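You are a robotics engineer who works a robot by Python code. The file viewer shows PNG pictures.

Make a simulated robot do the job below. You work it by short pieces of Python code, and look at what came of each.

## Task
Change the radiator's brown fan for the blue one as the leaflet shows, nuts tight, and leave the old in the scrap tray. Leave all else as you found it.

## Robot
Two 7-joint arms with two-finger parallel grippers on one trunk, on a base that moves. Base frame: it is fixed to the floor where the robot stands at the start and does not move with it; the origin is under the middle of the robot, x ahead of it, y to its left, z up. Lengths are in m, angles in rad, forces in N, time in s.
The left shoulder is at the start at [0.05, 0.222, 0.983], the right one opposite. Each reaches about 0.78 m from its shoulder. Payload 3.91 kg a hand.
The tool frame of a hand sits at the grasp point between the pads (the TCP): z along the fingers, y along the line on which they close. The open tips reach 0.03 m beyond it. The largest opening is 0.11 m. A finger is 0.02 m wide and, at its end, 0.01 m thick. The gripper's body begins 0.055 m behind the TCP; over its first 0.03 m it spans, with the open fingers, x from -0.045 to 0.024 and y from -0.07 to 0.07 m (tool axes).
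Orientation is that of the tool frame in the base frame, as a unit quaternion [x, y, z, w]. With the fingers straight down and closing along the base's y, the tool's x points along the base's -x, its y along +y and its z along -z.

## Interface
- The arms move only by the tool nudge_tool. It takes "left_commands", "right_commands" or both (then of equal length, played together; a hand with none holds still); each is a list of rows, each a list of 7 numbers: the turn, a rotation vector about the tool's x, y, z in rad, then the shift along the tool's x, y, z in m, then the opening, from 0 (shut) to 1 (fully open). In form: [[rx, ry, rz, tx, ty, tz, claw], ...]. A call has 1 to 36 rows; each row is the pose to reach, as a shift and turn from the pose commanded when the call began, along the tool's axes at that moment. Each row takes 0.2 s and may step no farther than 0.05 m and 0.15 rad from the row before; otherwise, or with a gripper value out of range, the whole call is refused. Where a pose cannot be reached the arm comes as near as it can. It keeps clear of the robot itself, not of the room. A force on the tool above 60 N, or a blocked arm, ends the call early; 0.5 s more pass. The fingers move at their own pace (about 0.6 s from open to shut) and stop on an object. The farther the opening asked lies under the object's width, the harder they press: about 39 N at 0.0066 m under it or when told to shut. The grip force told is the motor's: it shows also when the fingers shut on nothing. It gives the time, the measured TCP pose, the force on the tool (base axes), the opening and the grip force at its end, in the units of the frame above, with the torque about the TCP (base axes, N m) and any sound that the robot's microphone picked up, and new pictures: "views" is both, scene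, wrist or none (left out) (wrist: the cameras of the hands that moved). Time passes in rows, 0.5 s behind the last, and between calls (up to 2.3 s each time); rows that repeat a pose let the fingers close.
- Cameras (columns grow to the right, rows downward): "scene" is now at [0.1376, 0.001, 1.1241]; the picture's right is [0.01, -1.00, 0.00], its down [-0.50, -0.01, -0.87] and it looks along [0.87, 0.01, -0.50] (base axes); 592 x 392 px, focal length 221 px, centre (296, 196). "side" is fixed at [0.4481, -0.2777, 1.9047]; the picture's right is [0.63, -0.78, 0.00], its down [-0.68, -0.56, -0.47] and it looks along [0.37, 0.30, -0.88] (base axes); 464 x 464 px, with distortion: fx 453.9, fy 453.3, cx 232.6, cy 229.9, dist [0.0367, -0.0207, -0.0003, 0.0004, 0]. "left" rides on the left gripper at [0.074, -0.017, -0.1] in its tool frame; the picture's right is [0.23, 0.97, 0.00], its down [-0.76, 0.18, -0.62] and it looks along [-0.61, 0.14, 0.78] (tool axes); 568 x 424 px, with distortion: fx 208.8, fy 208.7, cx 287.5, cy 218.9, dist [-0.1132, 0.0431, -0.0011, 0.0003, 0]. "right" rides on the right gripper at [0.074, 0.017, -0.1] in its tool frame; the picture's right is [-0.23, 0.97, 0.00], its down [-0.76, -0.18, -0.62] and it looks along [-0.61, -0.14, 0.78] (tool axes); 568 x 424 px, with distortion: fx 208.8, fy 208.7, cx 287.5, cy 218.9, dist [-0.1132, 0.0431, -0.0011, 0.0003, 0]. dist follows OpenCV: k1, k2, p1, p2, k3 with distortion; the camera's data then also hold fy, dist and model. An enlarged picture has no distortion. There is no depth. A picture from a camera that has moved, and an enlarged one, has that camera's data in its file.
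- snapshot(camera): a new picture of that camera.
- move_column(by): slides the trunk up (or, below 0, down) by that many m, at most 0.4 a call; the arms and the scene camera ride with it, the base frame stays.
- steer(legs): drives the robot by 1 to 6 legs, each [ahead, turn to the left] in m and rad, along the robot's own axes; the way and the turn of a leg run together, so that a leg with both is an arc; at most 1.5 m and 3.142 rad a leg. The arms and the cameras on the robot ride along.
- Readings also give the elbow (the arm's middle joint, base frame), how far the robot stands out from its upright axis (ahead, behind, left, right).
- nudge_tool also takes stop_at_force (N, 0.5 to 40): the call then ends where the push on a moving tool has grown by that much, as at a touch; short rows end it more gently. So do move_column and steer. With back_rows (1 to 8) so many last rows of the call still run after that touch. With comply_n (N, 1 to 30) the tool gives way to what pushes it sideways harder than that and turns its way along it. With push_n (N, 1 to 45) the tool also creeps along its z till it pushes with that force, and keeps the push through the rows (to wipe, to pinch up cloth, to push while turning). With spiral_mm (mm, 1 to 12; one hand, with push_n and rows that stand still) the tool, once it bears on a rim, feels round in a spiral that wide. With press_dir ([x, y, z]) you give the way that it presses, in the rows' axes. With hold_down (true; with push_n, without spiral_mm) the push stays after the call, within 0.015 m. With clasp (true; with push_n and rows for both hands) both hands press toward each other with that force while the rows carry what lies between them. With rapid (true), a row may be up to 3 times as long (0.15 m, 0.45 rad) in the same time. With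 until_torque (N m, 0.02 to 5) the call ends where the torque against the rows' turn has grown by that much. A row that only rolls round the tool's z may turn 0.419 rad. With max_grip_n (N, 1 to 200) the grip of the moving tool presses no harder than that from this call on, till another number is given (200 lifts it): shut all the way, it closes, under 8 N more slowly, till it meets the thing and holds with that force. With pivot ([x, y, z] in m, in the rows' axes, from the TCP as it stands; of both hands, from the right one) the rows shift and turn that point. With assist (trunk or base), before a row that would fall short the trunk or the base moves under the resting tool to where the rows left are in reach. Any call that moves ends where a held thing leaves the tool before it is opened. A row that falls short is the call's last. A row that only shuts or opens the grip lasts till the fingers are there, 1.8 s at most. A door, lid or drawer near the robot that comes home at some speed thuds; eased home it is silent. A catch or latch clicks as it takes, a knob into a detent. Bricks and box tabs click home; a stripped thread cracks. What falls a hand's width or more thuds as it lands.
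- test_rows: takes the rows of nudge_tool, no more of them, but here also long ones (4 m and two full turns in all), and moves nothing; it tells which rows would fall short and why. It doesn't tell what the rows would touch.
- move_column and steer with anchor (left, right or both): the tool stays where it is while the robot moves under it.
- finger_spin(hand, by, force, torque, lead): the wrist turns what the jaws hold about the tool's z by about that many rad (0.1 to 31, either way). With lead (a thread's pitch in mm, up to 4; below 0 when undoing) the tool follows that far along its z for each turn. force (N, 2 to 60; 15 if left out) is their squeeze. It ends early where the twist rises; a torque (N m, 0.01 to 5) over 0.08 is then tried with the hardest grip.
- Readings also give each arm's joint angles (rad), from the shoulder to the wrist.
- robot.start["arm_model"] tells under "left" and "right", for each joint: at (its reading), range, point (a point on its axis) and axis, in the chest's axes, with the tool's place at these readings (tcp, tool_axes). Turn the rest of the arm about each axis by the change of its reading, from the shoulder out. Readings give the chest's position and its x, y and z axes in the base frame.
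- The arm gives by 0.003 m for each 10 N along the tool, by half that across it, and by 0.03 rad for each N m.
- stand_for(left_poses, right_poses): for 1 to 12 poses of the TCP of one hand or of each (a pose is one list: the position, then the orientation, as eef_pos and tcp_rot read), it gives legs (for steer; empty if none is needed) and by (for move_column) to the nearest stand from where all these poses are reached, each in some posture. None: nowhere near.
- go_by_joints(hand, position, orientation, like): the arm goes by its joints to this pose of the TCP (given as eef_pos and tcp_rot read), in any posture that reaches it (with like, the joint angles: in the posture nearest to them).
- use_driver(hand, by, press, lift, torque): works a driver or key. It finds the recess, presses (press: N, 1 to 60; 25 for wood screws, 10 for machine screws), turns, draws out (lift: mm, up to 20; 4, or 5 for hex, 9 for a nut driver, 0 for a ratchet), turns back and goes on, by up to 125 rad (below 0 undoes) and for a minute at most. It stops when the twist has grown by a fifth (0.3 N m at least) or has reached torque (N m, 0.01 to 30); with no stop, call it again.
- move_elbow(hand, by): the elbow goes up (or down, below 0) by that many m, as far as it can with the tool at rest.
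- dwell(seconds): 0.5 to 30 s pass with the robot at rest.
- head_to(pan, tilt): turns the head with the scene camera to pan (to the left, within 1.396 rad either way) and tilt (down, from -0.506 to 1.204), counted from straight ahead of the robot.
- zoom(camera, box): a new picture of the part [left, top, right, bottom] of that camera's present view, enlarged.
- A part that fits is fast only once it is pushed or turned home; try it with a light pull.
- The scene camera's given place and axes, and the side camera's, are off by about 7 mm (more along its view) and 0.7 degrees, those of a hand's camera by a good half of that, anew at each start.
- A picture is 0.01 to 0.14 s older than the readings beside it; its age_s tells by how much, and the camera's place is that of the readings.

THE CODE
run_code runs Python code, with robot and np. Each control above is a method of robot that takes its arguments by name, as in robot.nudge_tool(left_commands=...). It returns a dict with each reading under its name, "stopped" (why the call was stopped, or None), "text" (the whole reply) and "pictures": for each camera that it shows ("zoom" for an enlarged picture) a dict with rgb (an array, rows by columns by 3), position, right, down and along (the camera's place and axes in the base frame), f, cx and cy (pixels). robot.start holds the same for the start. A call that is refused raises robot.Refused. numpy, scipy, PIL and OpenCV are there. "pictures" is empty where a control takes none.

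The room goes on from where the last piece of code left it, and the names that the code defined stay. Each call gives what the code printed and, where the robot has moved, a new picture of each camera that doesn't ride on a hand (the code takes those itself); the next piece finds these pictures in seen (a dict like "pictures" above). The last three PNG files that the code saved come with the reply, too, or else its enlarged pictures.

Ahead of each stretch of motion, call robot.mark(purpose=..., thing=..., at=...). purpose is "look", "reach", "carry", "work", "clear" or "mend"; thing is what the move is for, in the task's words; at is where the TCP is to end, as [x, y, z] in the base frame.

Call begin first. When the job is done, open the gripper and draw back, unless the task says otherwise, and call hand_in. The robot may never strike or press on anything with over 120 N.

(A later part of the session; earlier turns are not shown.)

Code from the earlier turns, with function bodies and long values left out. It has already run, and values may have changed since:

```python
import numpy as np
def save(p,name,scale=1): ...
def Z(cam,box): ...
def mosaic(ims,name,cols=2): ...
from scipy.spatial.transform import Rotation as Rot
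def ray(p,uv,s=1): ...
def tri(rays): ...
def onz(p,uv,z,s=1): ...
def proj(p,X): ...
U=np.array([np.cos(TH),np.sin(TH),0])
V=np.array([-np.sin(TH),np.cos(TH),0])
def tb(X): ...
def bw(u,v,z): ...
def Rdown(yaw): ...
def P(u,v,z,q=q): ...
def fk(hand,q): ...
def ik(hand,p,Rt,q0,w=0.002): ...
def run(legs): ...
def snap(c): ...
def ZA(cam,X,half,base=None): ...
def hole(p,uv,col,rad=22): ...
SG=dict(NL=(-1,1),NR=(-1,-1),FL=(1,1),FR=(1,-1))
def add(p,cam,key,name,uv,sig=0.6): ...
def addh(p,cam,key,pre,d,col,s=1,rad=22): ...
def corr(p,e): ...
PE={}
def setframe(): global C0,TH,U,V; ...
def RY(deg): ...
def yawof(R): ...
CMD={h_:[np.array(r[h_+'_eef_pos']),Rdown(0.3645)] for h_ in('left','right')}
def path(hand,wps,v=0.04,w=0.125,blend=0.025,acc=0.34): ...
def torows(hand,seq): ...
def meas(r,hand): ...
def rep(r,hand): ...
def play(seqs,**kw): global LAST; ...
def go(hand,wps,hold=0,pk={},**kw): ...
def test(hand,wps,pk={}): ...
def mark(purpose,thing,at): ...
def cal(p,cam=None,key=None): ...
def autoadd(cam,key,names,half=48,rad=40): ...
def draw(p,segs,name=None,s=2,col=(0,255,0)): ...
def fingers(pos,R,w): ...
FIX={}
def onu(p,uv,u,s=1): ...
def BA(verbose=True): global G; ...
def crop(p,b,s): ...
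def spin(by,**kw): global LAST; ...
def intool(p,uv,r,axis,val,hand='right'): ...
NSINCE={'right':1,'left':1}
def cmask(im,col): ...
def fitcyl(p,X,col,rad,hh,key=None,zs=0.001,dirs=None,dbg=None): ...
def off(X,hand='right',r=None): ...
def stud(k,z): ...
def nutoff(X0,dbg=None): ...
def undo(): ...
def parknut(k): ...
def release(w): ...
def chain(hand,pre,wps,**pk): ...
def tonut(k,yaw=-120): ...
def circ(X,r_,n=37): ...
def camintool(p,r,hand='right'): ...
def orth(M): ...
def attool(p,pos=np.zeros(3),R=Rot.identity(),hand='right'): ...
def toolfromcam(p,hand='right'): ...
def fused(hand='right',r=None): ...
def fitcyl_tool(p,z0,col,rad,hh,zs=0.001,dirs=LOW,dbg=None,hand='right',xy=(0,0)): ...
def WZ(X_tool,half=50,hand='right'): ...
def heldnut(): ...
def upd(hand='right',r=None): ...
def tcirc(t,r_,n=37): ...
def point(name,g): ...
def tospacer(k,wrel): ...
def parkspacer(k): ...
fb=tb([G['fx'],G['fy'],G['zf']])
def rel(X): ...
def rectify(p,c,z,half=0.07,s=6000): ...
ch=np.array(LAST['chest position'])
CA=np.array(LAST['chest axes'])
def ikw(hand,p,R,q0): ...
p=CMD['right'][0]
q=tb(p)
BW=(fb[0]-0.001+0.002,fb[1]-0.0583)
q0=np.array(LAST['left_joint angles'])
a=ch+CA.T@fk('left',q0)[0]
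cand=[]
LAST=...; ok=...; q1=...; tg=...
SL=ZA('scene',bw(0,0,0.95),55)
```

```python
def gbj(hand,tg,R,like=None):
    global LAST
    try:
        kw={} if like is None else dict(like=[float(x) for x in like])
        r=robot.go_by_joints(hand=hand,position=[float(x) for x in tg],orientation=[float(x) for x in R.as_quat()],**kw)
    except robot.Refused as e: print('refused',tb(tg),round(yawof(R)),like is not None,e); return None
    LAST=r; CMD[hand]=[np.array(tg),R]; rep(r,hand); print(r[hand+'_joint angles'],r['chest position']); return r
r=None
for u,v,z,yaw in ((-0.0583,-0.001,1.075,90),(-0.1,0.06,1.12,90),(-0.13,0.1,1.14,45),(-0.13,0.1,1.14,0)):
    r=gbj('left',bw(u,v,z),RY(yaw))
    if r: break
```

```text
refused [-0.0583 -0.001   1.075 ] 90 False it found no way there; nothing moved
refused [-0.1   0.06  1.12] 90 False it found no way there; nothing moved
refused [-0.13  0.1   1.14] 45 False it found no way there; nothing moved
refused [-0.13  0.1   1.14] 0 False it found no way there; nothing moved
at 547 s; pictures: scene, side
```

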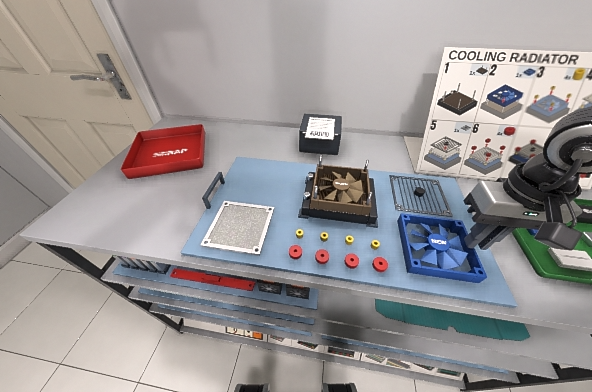

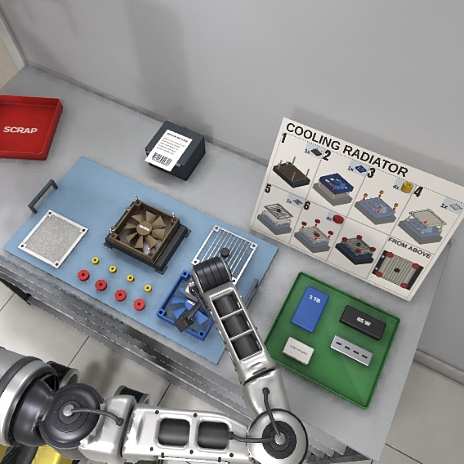

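```python
def testlong(hand,wps):
    seq=[(np.array(p),R,0.5) for p,R in wps]
    try: return robot.test_rows(**{hand+'_commands':torows(hand,seq)})['text']
    except Exception as e: return 'ERR '+str(e)
for via in [(-0.27,0.51,1.1),(-0.31,0.41,1.09),(-0.2,0.55,1.05),(-0.33,0.6,1.1),(-0.4,0.7,1.05),(-0.22,0.45,1.03),(-0.3,0.72,1.1),(-0.2,0.62,1.15)]:
    for y0 in(10,60):
        print(via,y0,testlong('left',[(bw(*via),RY(y0)),(bw(-0.1,0.3,1.06),RY(80)),(bw(-0.058,0,1.06),RY(90)),(bw(-0.058,0,0.967),RY(90))])[:230])
```

```text
(-0.27, 0.51, 1.1) 10 left hand would fall short: row 3, 4 (row 3: joint 1, 2 at its end (1 is at the shoulder); short by 0.211 m and 0.122 rad; another posture of the arm reaches the last pose; with assist the robot looks for a place from which the ro
(-0.27, 0.51, 1.1) 60 left hand would fall short: row 3, 4 (row 3: joint 1, 2 at its end (1 is at the shoulder); short by 0.211 m and 0.122 rad; another posture of the arm reaches the last pose; with assist the robot looks for a place from which the ro
(-0.31, 0.41, 1.09) 10 left hand would fall short: row 3, 4 (row 3: joint 1, 2 at its end (1 is at the shoulder); short by 0.211 m and 0.122 rad; another posture of the arm reaches the last pose; with assist the robot looks for a place from which the ro
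(-0.31, 0.41, 1.09) 60 left hand would fall short: row 3, 4 (row 3: joint 1, 2 at its end (1 is at the shoulder); short by 0.211 m and 0.122 rad; another posture of the arm reaches the last pose; with assist the robot looks for a place from which the ro
(-0.2, 0.55, 1.05) 10 left hand would fall short: row 3, 4 (row 3: joint 1, 2 at its end (1 is at the shoulder); short by 0.211 m and 0.122 rad; another posture of the arm reaches the last pose; with assist the robot looks for a place from which the ro
(-0.2, 0.55, 1.05) 60 left hand would fall short: row 3, 4 (row 3: joint 1, 2 at its end (1 is at the shoulder); short by 0.21 m and 0.122 rad; another posture of the arm reaches the last pose; with assist the robot looks for a place from which the row
(-0.33, 0.6, 1.1) 10 left hand would fall short: row 1 (row 1: joint 6, 7 at its end (1 is at the shoulder); short by 0.059 m and 0.0 rad; another posture of the arm reaches the last pose; with assist the robot looks for a place from which the rows ar
(-0.33, 0.6, 1.1) 60 every row is in reach
(-0.4, 0.7, 1.05) 10 left hand would fall short: row 1, 2 (row 1: joint 6, 7 at its end (1 is at the shoulder); short by 0.206 m and 0.0 rad; another posture of the arm reaches the last pose; with assist the robot looks for a place from which the rows
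(-0.4, 0.7, 1.05) 60 every row is in reach
(-0.22, 0.45, 1.03) 10 left hand would fall short: row 3, 4 (row 3: joint 1, 2 at its end (1 is at the shoulder); short by 0.211 m and 0.122 rad; another posture of the arm reaches the last pose; with assist the robot looks for a place from which the ro
(-0.22, 0.45, 1.03) 60 left hand would fall short: row 3, 4 (row 3: joint 1, 2 at its end (1 is at the shoulder); short by 0.211 m and 0.122 rad; another posture of the arm reaches the last pose; with assist the robot looks for a place from which the ro
(-0.3, 0.72, 1.1) 10 left hand would fall short: row 1, 2, 3, 4 (row 1: joint 6, 7 at its end (1 is at the shoulder); short by 0.199 m and 0.0 rad; another posture of the arm reaches the last pose; with assist the robot looks for a place from which th
(-0.3, 0.72, 1.1) 60 left hand would fall short: row 3, 4 (row 3: joint 1, 2 at its end (1 is at the shoulder); short by 0.212 m and 0.122 rad; another posture of the arm reaches the last pose; with assist the robot looks for a place from which the ro
(-0.2, 0.62, 1.15) 10 left hand would fall short: row 1, 3, 4 (row 1: joint 6, 7 at its end (1 is at the shoulder); short by 0.067 m and 0.017 rad; another posture of the arm reaches the last pose; with assist the robot looks for a place from which the
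(-0.2, 0.62, 1.15) 60 left hand would fall short: row 3, 4 (row 3: joint 1, 2 at its end (1 is at the shoulder); short by 0.21 m and 0.122 rad; another posture of the arm reaches the last pose; with assist the robot looks for a place from which the row
at 547 s; pictures: scene, side
```

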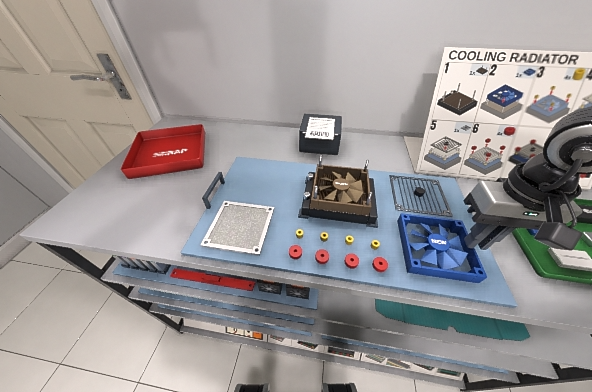

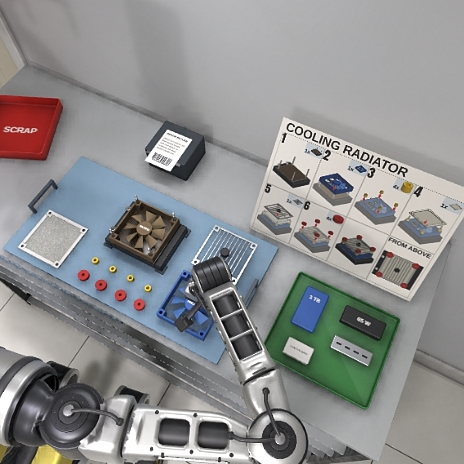

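```python
pl_=snap('left'); print('rack foot',tb(onz(pl_,(985/2,183/2),0)),'wall',tb(onz(pl_,(840/2,465/2),0)),tb(onz(pl_,(1070/2,240/2),0)))
def lp(via,y0): return [(bw(*via),RY(y0),0.08),(bw(-0.12,0.33,1.07),RY(80),0.04),(bw(-0.0583,-0.001,1.06),RY(90),0.012),(bw(-0.0583,-0.001,0.984),None,0.0105,0.03)]
for via in [(-0.33,0.6,1.1),(-0.36,0.56,1.1),(-0.36,0.62,1.1),(-0.40,0.55,1.08),(-0.40,0.62,1.08),(-0.36,0.5,1.08),(-0.40,0.48,1.08),(-0.33,0.55,1.05),(-0.36,0.66,1.08)]:
    s=path('left',lp(via,65),v=0.045,blend=0.05)
    print(via,len(s),robot.test_rows(left_commands=torows('left',s[:36]))['text'][:150])
```

```text
rack foot [-0.6966  1.5363  0.    ] wall [0.3833 2.0123 0.    ] [-0.6917  1.9513  0.    ]
(-0.33, 0.6, 1.1) 28 left hand would fall short: row 20, 21, 22, 23, 24, 25, 26, 27, 28 (row 20: joint 1, 2 at its end (1 is at the shoulder); short by 0.01 m and 0.0 rad;
(-0.36, 0.56, 1.1) 27 left hand would fall short: row 20, 21, 22, 23, 24, 25, 26, 27 (row 20: joint 1, 2 at its end (1 is at the shoulder); short by 0.047 m and 0.017 rad; 
(-0.36, 0.62, 1.1) 29 left hand would fall short: row 21, 22, 23, 24, 25, 26, 27, 28, 29 (row 21: joint 1, 2 at its end (1 is at the shoulder); short by 0.008 m and 0.0 rad
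(-0.4, 0.55, 1.08) 28 left hand would fall short: row 20, 21, 22, 23, 24, 25, 26, 27, 28 (row 20: joint 1, 2 at its end (1 is at the shoulder); short by 0.006 m and 0.0 rad
(-0.4, 0.62, 1.08) 30 left hand would fall short: row 22, 23, 24, 25, 26, 27, 28, 29, 30 (row 22: joint 1, 2 at its end (1 is at the shoulder); short by 0.006 m and 0.0 rad
(-0.36, 0.5, 1.08) 27 left hand would fall short: row 19, 20, 21, 22, 23, 24, 25, 26, 27 (row 19: joint 1, 2 at its end (1 is at the shoulder); short by 0.015 m and 0.0 rad
(-0.4, 0.48, 1.08) 27 left hand would fall short: row 19, 20, 21, 22, 23, 24, 25, 26, 27 (row 19: joint 1, 2 at its end (1 is at the shoulder); short by 0.008 m and 0.0 rad
(-0.33, 0.55, 1.05) 27 left hand would fall short: row 19, 20, 21, 22, 23, 24, 25, 26, 27 (row 19: joint 1, 2 at its end (1 is at the shoulder); short by 0.008 m and 0.0 rad
(-0.36, 0.66, 1.08) 31 left hand would fall short: row 23, 24, 25, 26, 27, 28, 29, 30, 31 (row 23: joint 1, 2 at its end (1 is at the shoulder); short by 0.012 m and 0.0 rad
at 547 s; pictures: scene, side
```

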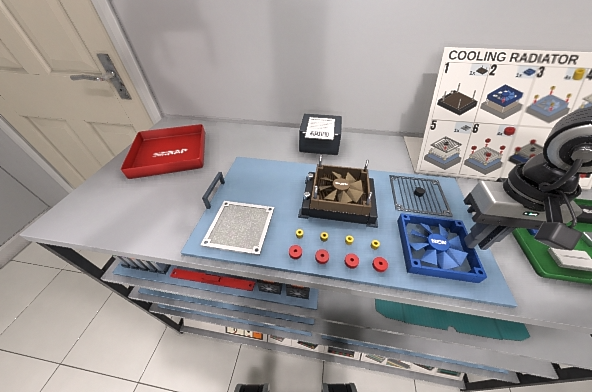

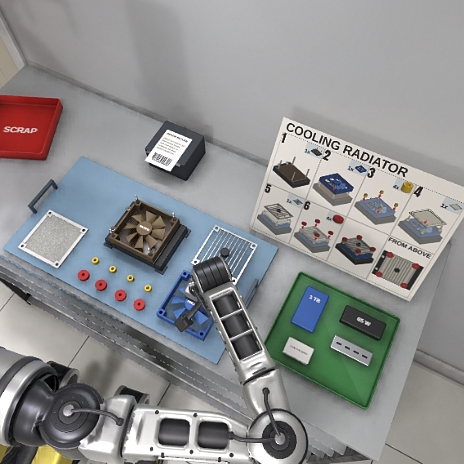

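```python
q0=np.array(LAST['left_joint angles']); a=ch+CA.T@fk('left',q0)[0]; cand=[]
for u in(-0.3,-0.22,-0.15):
  for v in(0.3,0.38,0.46,0.54):
    for z in(1.06,1.15):
        b=bw(u,v,z); q1,e=ikw('left',b,RY(70),[2.0,0.9,-1.7,1.8,-1.2,1.6,-1.0]); dev=0;zm=9
        for s_ in np.linspace(0,1,13):
            X=ch+CA.T@fk('left',q0+s_*(q1-q0))[0]; dev=max(dev,np.linalg.norm(X-a-s_*(b-a))); zm=min(zm,X[2])
        cand.append((u,v,z,dev,z-zm,q1)); print(u,v,z,round(dev,3),round(z-zm,3),q1.round(2),round(e,4))
```

```text
-0.3 0.3 1.06 0.137 -0.003 [ 2.03  1.31 -1.6   2.51 -1.14  1.72 -0.86] 0.0085
-0.3 0.3 1.15 0.133 -0.0 [ 2.28  1.22 -1.52  2.36 -0.86  1.88 -0.84] 0.0
-0.3 0.38 1.06 0.048 -0.0 [ 0.37  2.04 -0.16  2.43 -1.1   1.4  -1.4 ] 0.0
-0.3 0.38 1.15 0.15 0.001 [ 2.65  1.44 -1.94  2.25 -0.99  2.01 -1.17] 0.0001
-0.3 0.46 1.06 0.053 -0.0 [ 0.58  2.06 -0.48  2.23 -1.16  1.44 -1.71] 0.0001
-0.3 0.46 1.15 0.162 0.017 [ 2.97  1.46 -2.4   2.05 -1.18  2.01 -1.47] 0.0331
-0.3 0.54 1.06 0.051 0.0 [ 0.56  2.07 -0.59  1.98 -1.17  1.43 -1.99] 0.0
-0.3 0.54 1.15 0.03 0.0 [ 0.48  2.16 -0.33  1.83 -1.01  1.63 -2.05] 0.0
-0.22 0.3 1.06 0.162 -0.0 [ 2.02  1.13 -1.71  2.28 -1.25  1.65 -0.94] 0.0
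-0.22 0.3 1.15 0.162 0.0 [ 2.28  1.05 -1.71  2.12 -1.02  1.79 -0.99] 0.0
-0.22 0.38 1.06 0.158 0.0 [ 1.93  1.34 -1.63  2.18 -1.33  1.76 -1.24] 0.0
-0.22 0.38 1.15 0.163 0.005 [ 2.27  1.24 -1.72  2.03 -1.13  1.92 -1.24] 0.0
-0.22 0.46 1.06 0.15 0.0 [ 1.78  1.47 -1.48  2.01 -1.42  1.83 -1.54] 0.0
-0.22 0.46 1.15 0.166 0.011 [ 2.28  1.35 -1.75  1.86 -1.26  2.01 -1.53] 0.0
-0.22 0.54 1.06 0.145 0.0 [ 1.67  1.51 -1.38  1.77 -1.51  1.85 -1.83] 0.0
-0.22 0.54 1.15 0.175 0.022 [ 2.48  1.38 -2.02  1.63 -1.38  2.01 -1.84] 0.0001
-0.15 0.3 1.06 0.183 0.0 [ 2.    0.95 -1.78  2.01 -1.29  1.6  -1.06] 0.0
-0.15 0.3 1.15 0.185 0.004 [ 2.25  0.88 -1.8   1.87 -1.08  1.73 -1.12] 0.0
-0.15 0.38 1.06 0.178 0.0 [ 1.98  1.13 -1.76  1.92 -1.35  1.68 -1.31] 0.0
-0.15 0.38 1.15 0.183 0.013 [ 2.25  1.04 -1.83  1.78 -1.17  1.82 -1.35] 0.0
-0.15 0.46 1.06 0.175 0.0 [ 1.94  1.24 -1.73  1.76 -1.42  1.74 -1.57] 0.0
-0.15 0.46 1.15 0.183 0.022 [ 2.24  1.14 -1.85  1.62 -1.28  1.89 -1.61] 0.0
-0.15 0.54 1.06 0.173 0.003 [ 1.92  1.28 -1.72  1.52 -1.48  1.76 -1.85] 0.0
-0.15 0.54 1.15 0.185 0.032 [ 2.23  1.17 -1.87  1.38 -1.38  1.92 -1.89] 0.0
at 547 s; pictures: none, as the robot has not moved
```

```python
r=None
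for key in ((-0.15,0.3,1.06),(-0.22,0.3,1.06),(-0.22,0.38,1.06),(-0.3,0.3,1.15),(-0.22,0.46,1.06)):
    q1=[c[5] for c in cand if c[:3]==key][0]
    r=gbj('left',bw(*key),RY(70),q1)
    if r: break
if r:
    test('left',[(bw(-0.0583,-0.001,1.06),RY(90),0.012),(bw(-0.0583,-0.001,0.984),None,0.0105,0.03)])
```

```text
left t 551.4 uvz [-0.1518  0.2996  1.0601] yaw 70.0 tilt [-0.003 -0.002] err mm [-1.8 -0.4  0.1] F [ 0.2 -1.3 -0.2] M [0.01, -0.02, 0.01] w 0.1097 g 0.1 j7 -1.047
[1.946, 0.96, -1.703, 2.011, -1.3, 1.639, -1.047] [0.2281, 0.1362, 1.1596]
every row is in reach
at 551 s; pictures: scene, side
```

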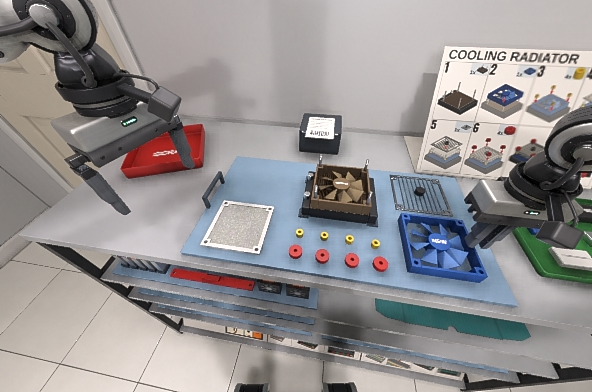

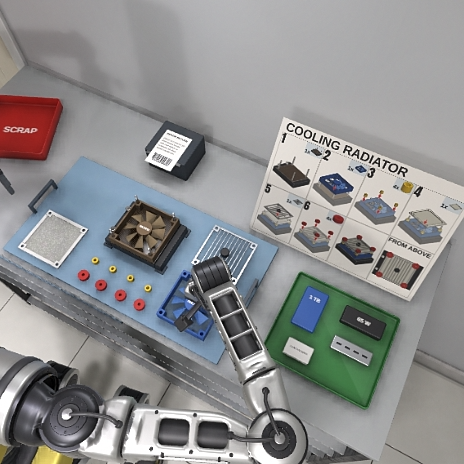

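```python
NSINCE['left']=3; upd('left'); Lf0=fused('left'); La=ZA('left',bw(0,0,0.97),50)
r=go('left',[(bw(-0.0583,-0.001,1.05),RY(90),0.012),(bw(-0.0583,-0.001,0.982),None,0.0105,0.03)],pk=dict(blend=0.03)); upd('left'); print(r['left_joint angles'])
Lf1=fused('left'); SL=ZA('scene',bw(-0.02,0,0.95),55)
draw(cal(SL),fingers(*Lf1,0.0105)+[circ(stud(k,0.9775),0.002) for k in SG],'b.png',2)
Lb=WZ([0,0,0.03],50,'left'); Lc=ZA('left',stud('NR',0.96),60); Ld=ZA('left',stud('FR',0.96),60)
box=lambda z,a=0.06:[bw(i*a,j*a,z) for i,j in((1,1),(1,-1),(-1,-1),(-1,1),(1,1))]
segs=fingers(*Lf1,0.0105)+[box(0.9453),box(0.9453,0.0565)]+[circ(stud(k,0.9775),0.002) for k in SG]
mosaic([draw(cal(attool(p_,*Lf1,'left')),segs,s=1) for p_ in (Lb,Lc,Ld)]+[La],'a.png'); save(snap('left'),'c.png',1.5)
```

```text
fused uvz [-0.1504  0.2997  1.0608] cmd est [-0.1501  0.2999  1.0602]
left t 554.4 uvz [-0.0586 -0.0005  0.9823] yaw 90.1 tilt [-0.002 -0.001] err mm [-0.3  0.5  0.3] F [-0.1 -0.4 -0.4] M [0.05, 0.0, -0.01] w 0.0101 g 0.1 j7 -0.401
    ["left joints allow a turn about the tool's z of: [2.618, -3.665]"]
  fused uvz [-0.0581 -0.0008  0.9824] cmd est [-0.0582 -0.0009  0.9821]
[1.763, -0.087, -1.772, 1.292, -1.323, 1.419, -0.401]
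at 554 s; pictures: scene, side, b.png, a.png, c.png
```

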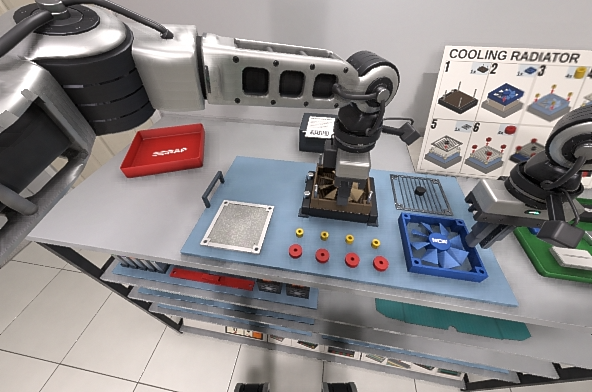

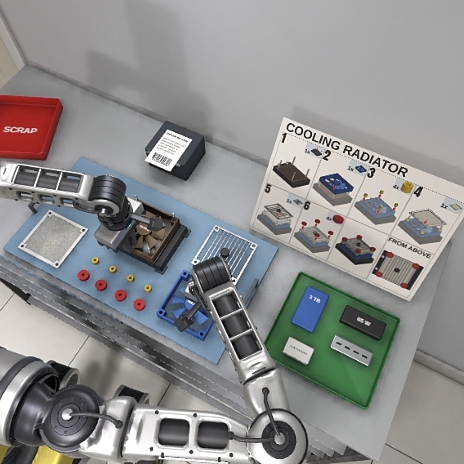

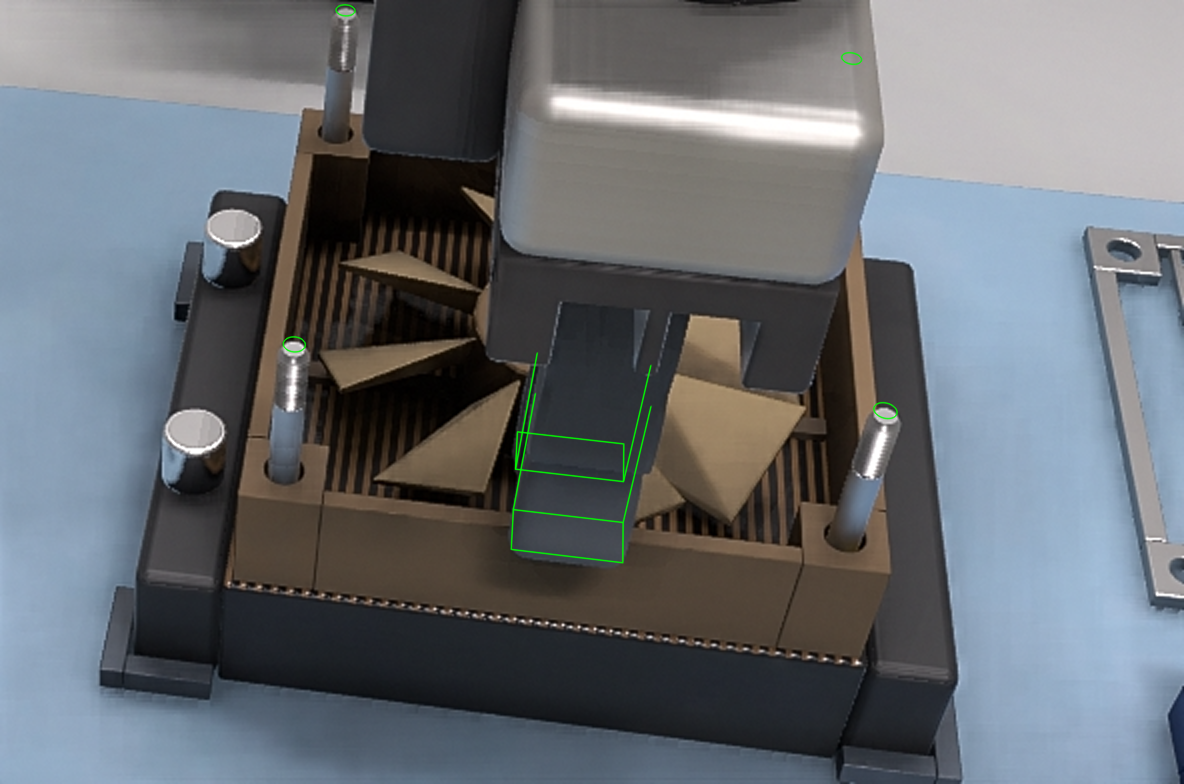

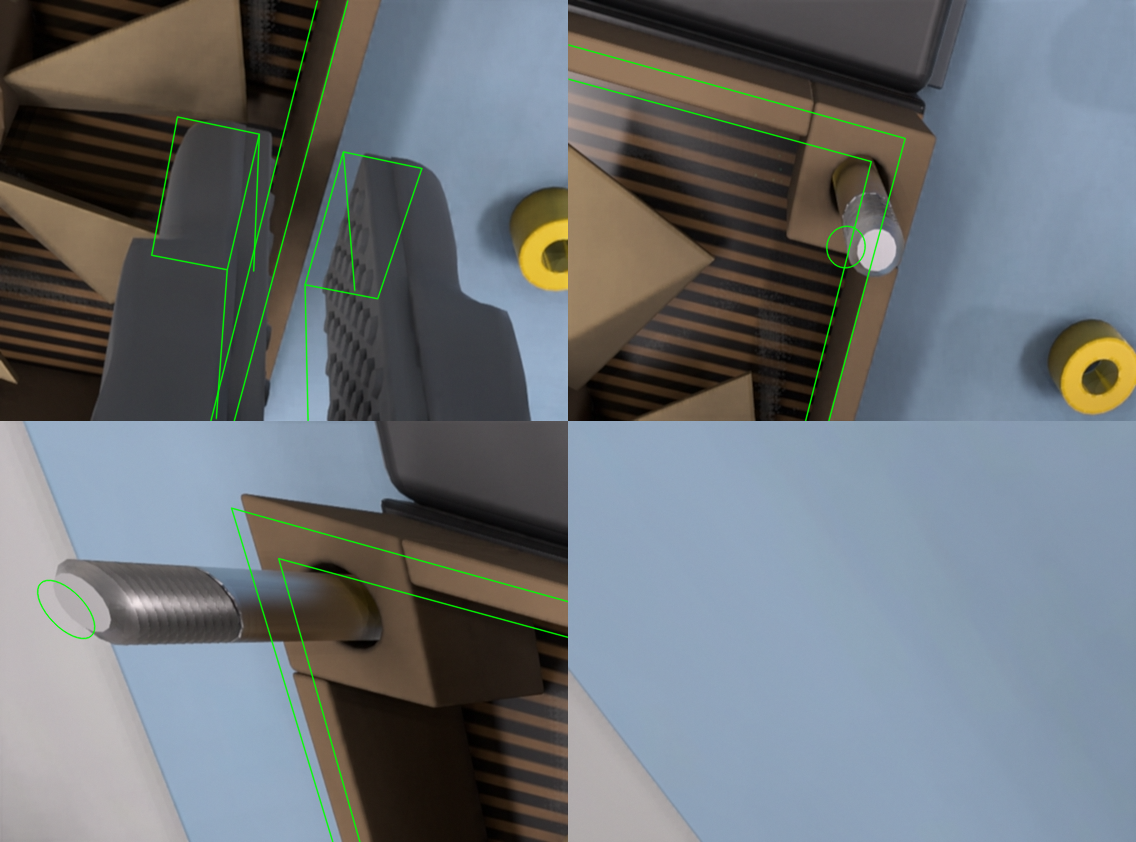

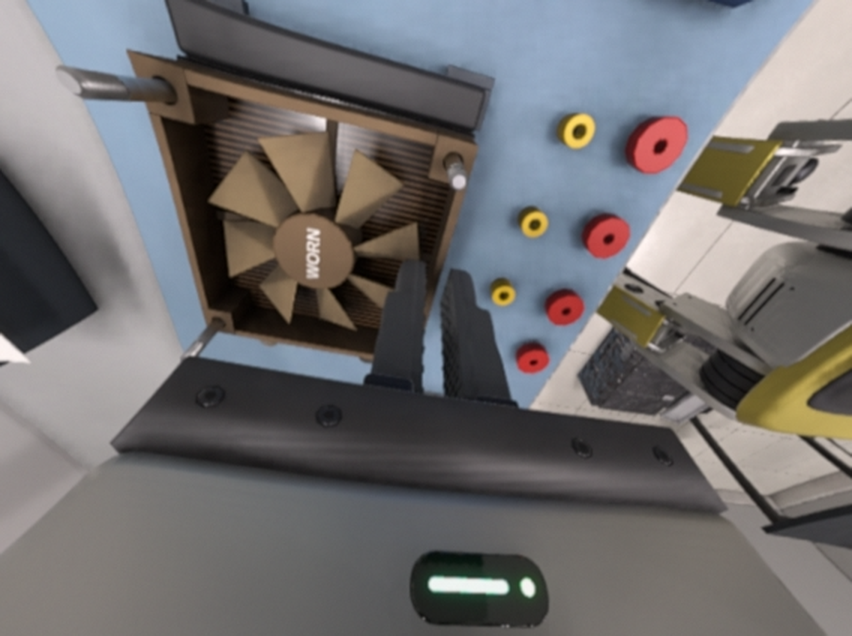

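```python
FIX['tl1']=np.array([0.01,-0.0058,0.0297]); FIX['tl2']=np.array([0.01,0.0058,0.0297]); Lbt=attool(Lb,hand='left')
add(Lbt,'left','tool','tl1',(271,131),2.0); add(Lbt,'left','tool','tl2',(364,154),2.0)
add(attool(Lc,*Lf1,'left'),'left','l5','sNR',(308,250),1.0); add(attool(Ld,*Lf1,'left'),'left','l5','sFR',(82,181),1.5)
BA(); print(PE['l5'])
def posecorr(pose,key,hand):
    q=corr(attool({},*pose,hand),PE[key]); return toolfromcam(q,hand)
Lp=posecorr(Lf1,'l5','left'); print(tb(Lp[0]),yawof(Lp[1]))
segs=fingers(*Lp,0.0105)+[box(0.9453),box(0.9453,0.0565)]+[circ(stud(k,0.9775),0.002) for k in SG]+[circ(stud(k,0.9453),0.004) for k in SG]
mosaic([draw(cal(attool(p_,*Lp,'left')),segs,s=1) for p_ in (Lb,Lc,Ld)],'a.png')
```

```text
{'cx': (0.714, 0.0004), 'cy': (0.2097, 0.0004), 'th': (0.189, 0.0018), 'zn': (0.9815, 0.0008), 'hp': (0.0525, 0.0001), 'fx': (0.6516, 0.0005), 'fy': (0.0042, 0.0005), 'fth': (0.1898, 0.0019), 'zf': (0.9157, 0.0008), 'zs': (0.9782, 0.0007)}
left [-0.0017 -0.0008  0.0038  0.001   0.0037  0.0018] [0.0003 0.0004 0.0009 0.0025 0.002  0.0019]
right [-0.0025  0.0004 -0.0027 -0.0007  0.0049 -0.0084] [0.0003 0.0004 0.0007 0.0015 0.0017 0.0017]
scene [ 0.0032  0.0014 -0.0028 -0.005   0.0038  0.0086] [0.0009 0.0008 0.0009 0.0012 0.0016 0.0014]
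side [-0.0011  0.0025  0.0026 -0.0035  0.0014  0.0061] [0.0034 0.0034 0.0018 0.0032 0.0032 0.0019]
rms 0.3194362691858645 []
[-0.0005 -0.0002  0.0001  0.0001  0.0002 -0.0008]
[-0.0576 -0.0008  0.9822] 90.18005834907927
at 554 s; pictures: a.png
```

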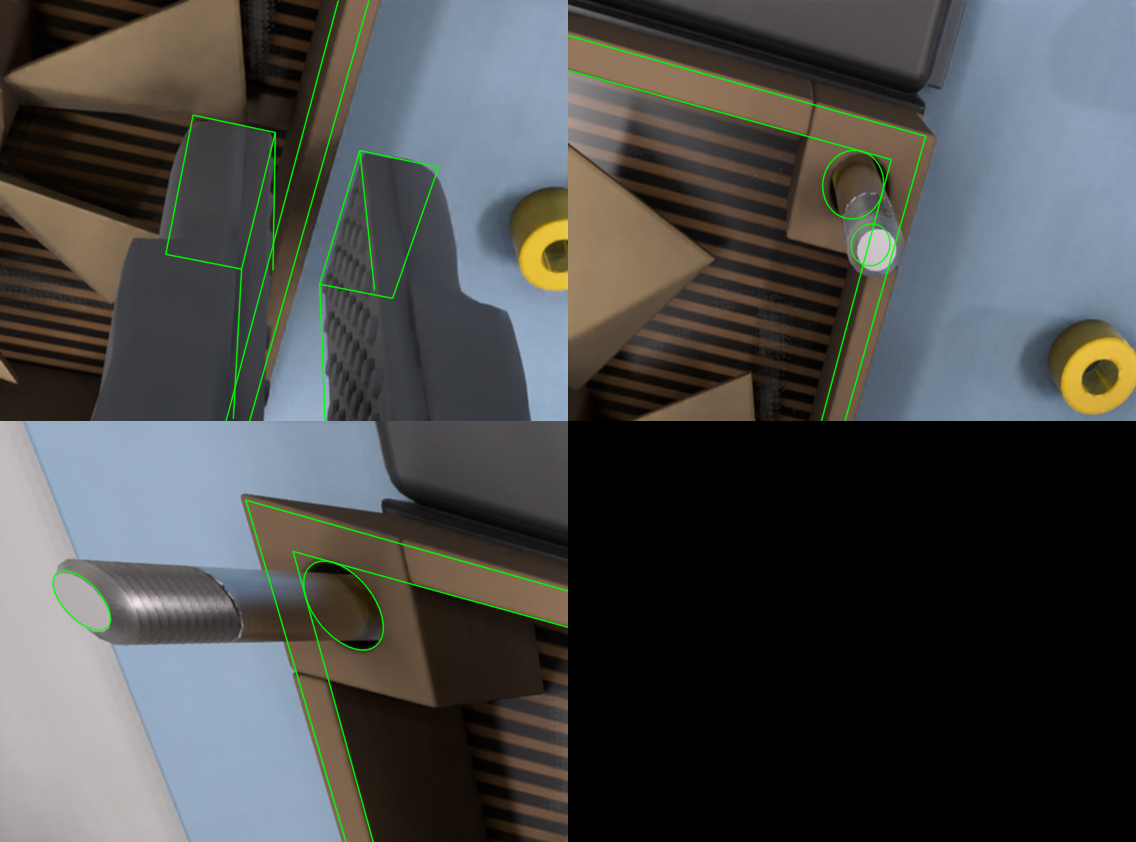

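```python
p,R0=CMD['left']; p=p-0.0013*U; pg_=np.r_[p[:2],0.967]
s=path('left',[(np.r_[p[:2],0.977],None,None,0.01),(pg_,None,None,0.006)])
r=play({'left':s})
if not r['stopped'] and abs(r['left_force'][2])<3:
    r=play({'left':[(pg_,R0,0.0)]*3})
    mosaic([WZ([0,0,0.03],50,'left'),ZA('left',stud('NR',0.96),60),ZA('left',stud('FR',0.96),60),ZA('scene',bw(-0.02,0,0.95),55)],'a.png')
    if np.linalg.norm(r['left_force'][:2])<4:
        mark('carry','brown fan',pg_+[0,0,0.012])
        r=go('left',[(pg_+[0,0,0.012],None,None,0.005)])
        mosaic([WZ([0,0,0.03],50,'left'),ZA('left',stud('NR',0.96),60),ZA('left',stud('FR',0.96),60),ZA('scene',bw(-0.02,0,0.95),55)],'b.png')
```

```text
left t 555.4 uvz [-0.0594 -0.0008  0.9675] yaw 90.1 tilt [-0.002 -0.001] err mm [0.1 0.1 0.5] F [ 0.7 -1.2  0.5] M [-0.03, -0.01, -0.04] w 0.0101 g 0.1 j7 -0.394
    ["left joints allow a turn about the tool's z of: [2.618, -3.665]"]
left t 556.3 uvz [-0.0593 -0.0008  0.9674] yaw 90.1 tilt [-0.002 -0.001] err mm [0.2 0.1 0.4] F [1.  1.  0.3] M [-0.01, -0.05, 0.01] w 0.0034 g 39.2 j7 -0.394
    ["left joints allow a turn about the tool's z of: [2.618, -3.665]"]
left t 557.3 uvz [-0.0598 -0.0021  0.9783] yaw 90.1 tilt [-0.003  0.   ] err mm [-0.3 -1.2 -0.7] F [-0.1  0.8 -1.6] M [0.0, 0.08, 0.0] w 0.0034 g 38.5 j7 -0.396
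    ["left joints allow a turn about the tool's z of: [2.618, -3.665]"]
at 557 s; pictures: scene, side, a.png, b.png
```

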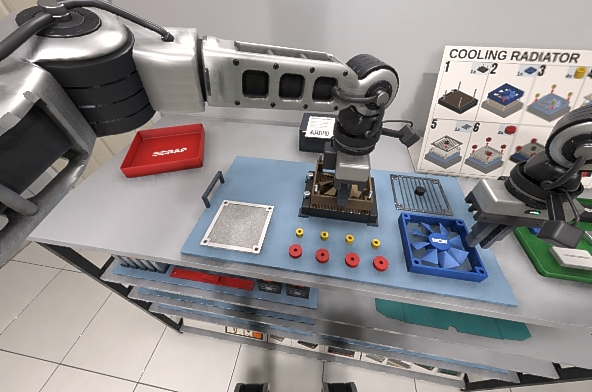

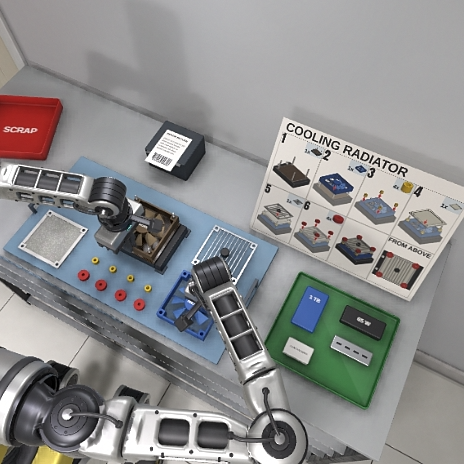

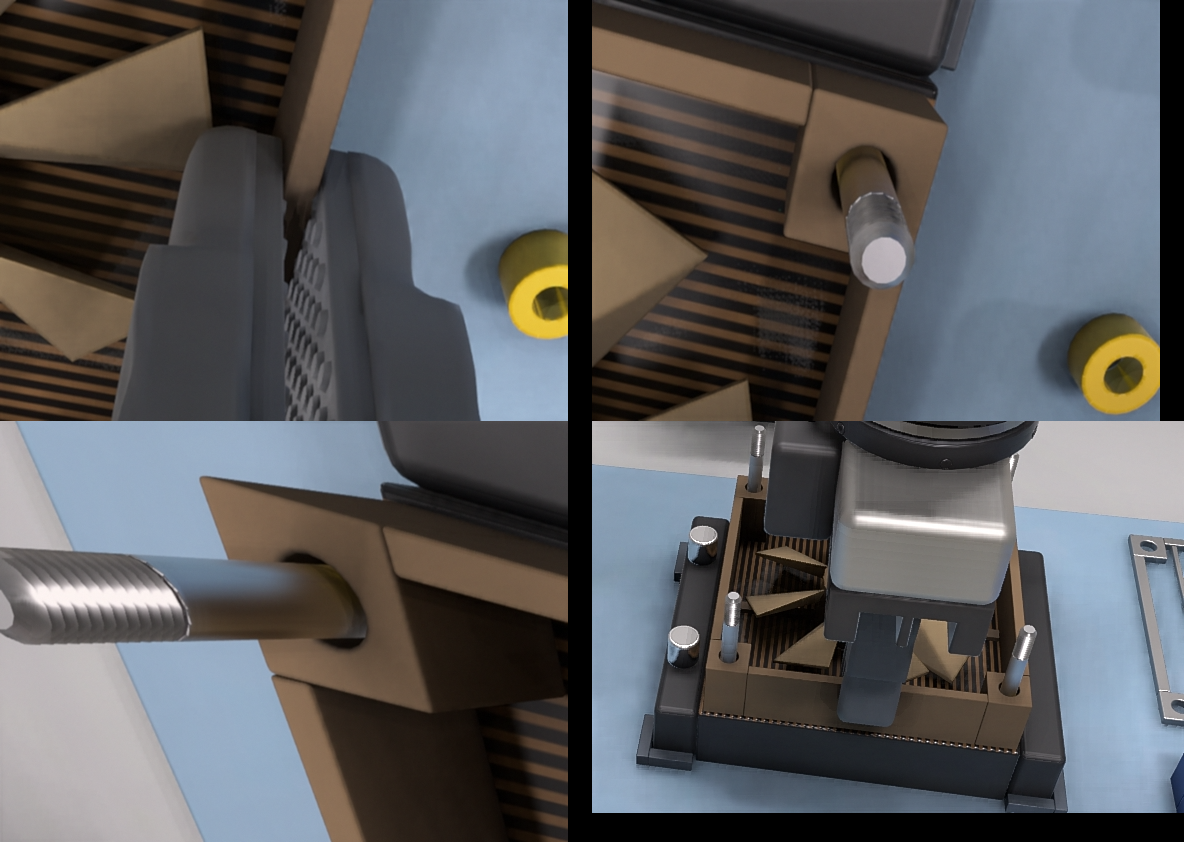

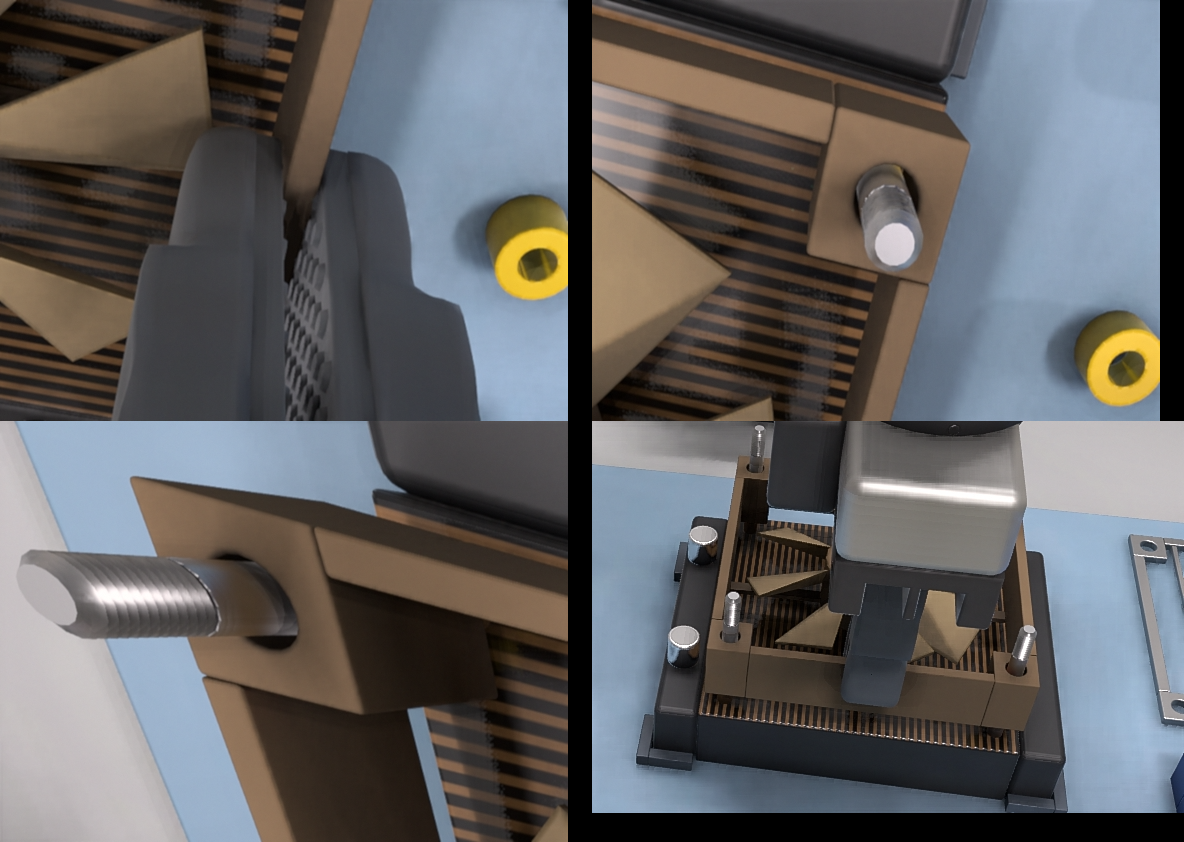

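```python
p,R0=CMD['left']
r=go('left',[(p+0.0005*U+[0,0,0.006],None,None,0.006),(p+0.0005*U+[0,0,0.054],None,None,0.006)],stop_at_force=8)
TC=np.array([0.126,0.514]); ta=np.radians(24.3); av=np.cos(ta)*U+np.sin(ta)*V; lat=np.cross([0,0,1],av)
def traypose(lean,back=0.073,zb=0.885):
    Rr=Rot.from_rotvec(-lat*np.radians(lean))*RY(114.3); edge=bw(*TC,zb)-back*av
    return edge-Rr.apply([0,0,0.046]),Rr
for lean in(3,4.5,6):
    pt,Rr=traypose(lean); print(lean,tb(pt),Rr.as_matrix()[:,2]@av)
    test('left',[(CMD['left'][0]+[0,0,0.02],None,None),(np.r_[pt[:2],1.02],Rr,None),(pt,None,None)])
    print(ikw('left',pt,Rr,[1.5,0.4,-1.6,0.5,-1.5,1.5,-1.3]),ikw('left',np.r_[pt[:2],1.02],Rr,[1.5,0.4,-1.6,0.5,-1.5,1.5,-1.3]))
save(ZA('scene',bw(-0.02,0,0.98),70),'a.png',2)
```

```text
left t 559.8 uvz [-0.0583 -0.0011  1.0317] yaw 90.1 tilt [-0.003  0.   ] err mm [ 0.8 -0.2 -1.3] F [-0.9  0.7 -1.5] M [0.0, 0.06, 0.02] w 0.0034 g 39.1 j7 -0.419
    ["left joints allow a turn about the tool's z of: [2.618, -3.665]"]
3 [0.0573 0.483  0.9309] 0.052335956242943835
every row is in reach
(array([ 1.5035,  0.457 , -1.5879,  0.4495, -1.5676,  1.445 , -1.3277]), np.float64(3.6760356151978e-05)) (array([ 1.6757,  0.4488, -1.6538,  0.4346, -1.5093,  1.5897, -1.3375]), np.float64(4.48900575987656e-05))
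4.5 [0.0562 0.4825 0.9309] 0.07845909572784497
every row is in reach
(array([ 1.5063,  0.5124, -1.5999,  0.5626, -1.5729,  1.4157, -1.2685]), np.float64(1.4507708410420769e-05)) (array([ 1.6856,  0.506 , -1.6711,  0.5524, -1.5031,  1.5576, -1.2778]), np.float64(1.8405191605954573e-05))
6 [0.0551 0.482  0.9307] 0.10452846326765353
every row is in reach
(array([ 1.5069,  0.5559, -1.6036,  0.6515, -1.5869,  1.3888, -1.2209]), np.float64(7.512045256135096e-06)) (array([ 1.6919,  0.5506, -1.6765,  0.6441, -1.5102,  1.5292, -1.2309]), np.float64(1.0393654778679056e-05))
at 560 s; pictures: scene, side, a.png
```

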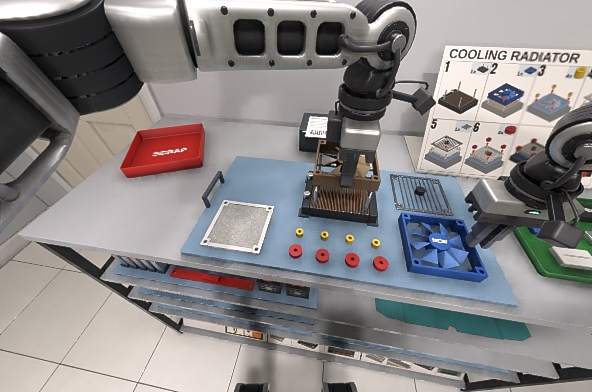

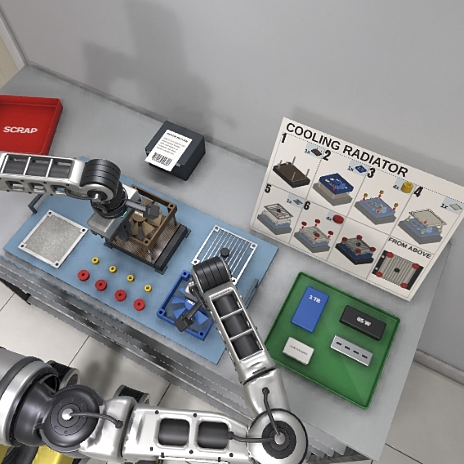

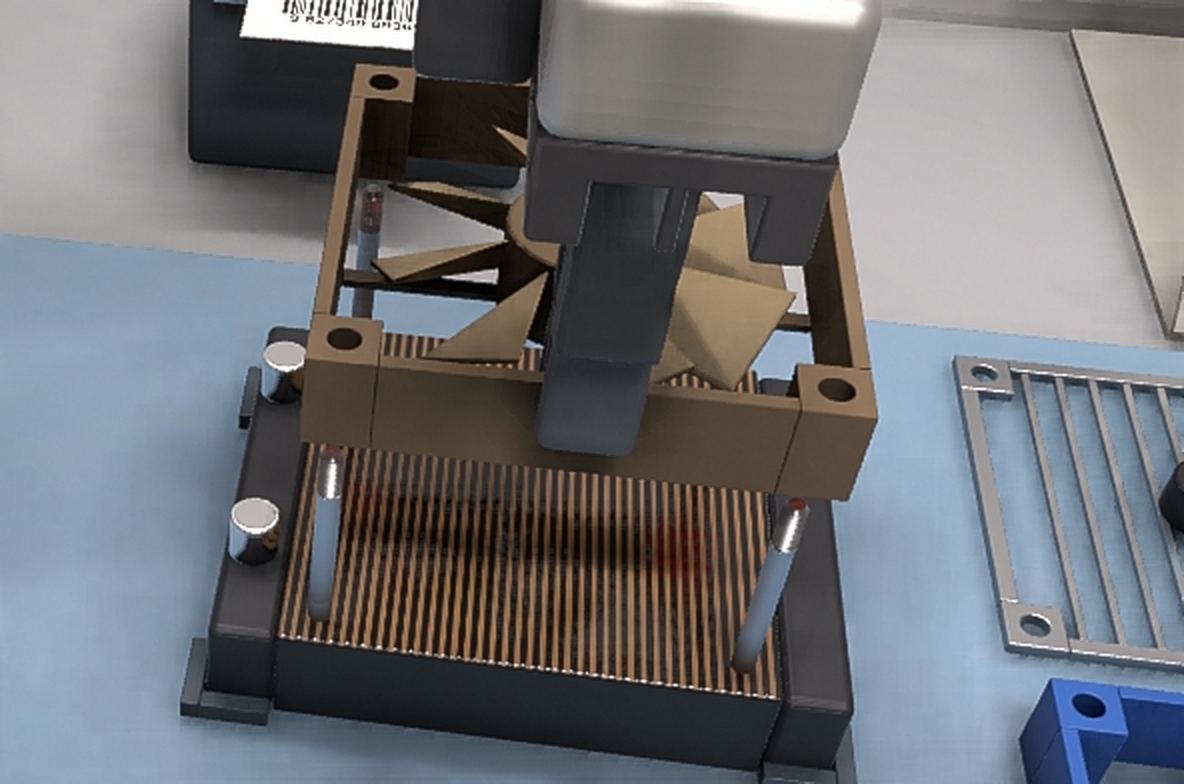

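```python
pt,Rr=traypose(2.5,0.072); p=CMD['left'][0]
mark('carry','brown fan',pt)
r=go('left',[(p+[0,0,0.02],None,None),(bw(-0.02,0.25,1.052),None if False else RY(102),None),(np.r_[pt[:2],1.01],Rr,None),(pt+[0,0,0.008],None,None,0.02)],pk=dict(blend=0.03))
mosaic([ZA('scene',bw(0.12,0.5,0.9),60),snap('left')],'a.png')
if not r['stopped'] and r['left_force'][2]<1.5:
    r=go('left',[(pt+[0,0,-0.005],None,None,0.002)],stop_at_force=3)
    mosaic([ZA('scene',bw(0.12,0.5,0.9),60),snap('left')],'b.png')
```

```text
left t 564.0 uvz [0.0594 0.4829 0.9372] yaw 114.0 tilt [0.035 0.021] err mm [ 0.9 -0.7 -1.8] F [ 0.1 -0.  -1.5] M [-0.03, 0.07, 0.01] w 0.0034 g 39.2 j7 -1.361
    ["left joints allow a turn about the tool's z of: [1.571, -4.363]"]
left t 566.1 uvz [0.0586 0.4822 0.9288] yaw 113.9 tilt [0.041 0.016] err mm [0. 0. 0.] F [ 0.1  0.3 -0.3] M [-0.16, 0.0, 0.0] w 0.0034 g 39.2 j7 -1.358
    ["left joints allow a turn about the tool's z of: [1.571, -4.363]", "stopped in row 7 (left hand): the force on the tool changed by as much as was asked; the commanded pose now lies on the row's line, as far along as the tool got"]
at 566 s; pictures: scene, side, a.png, b.png
```

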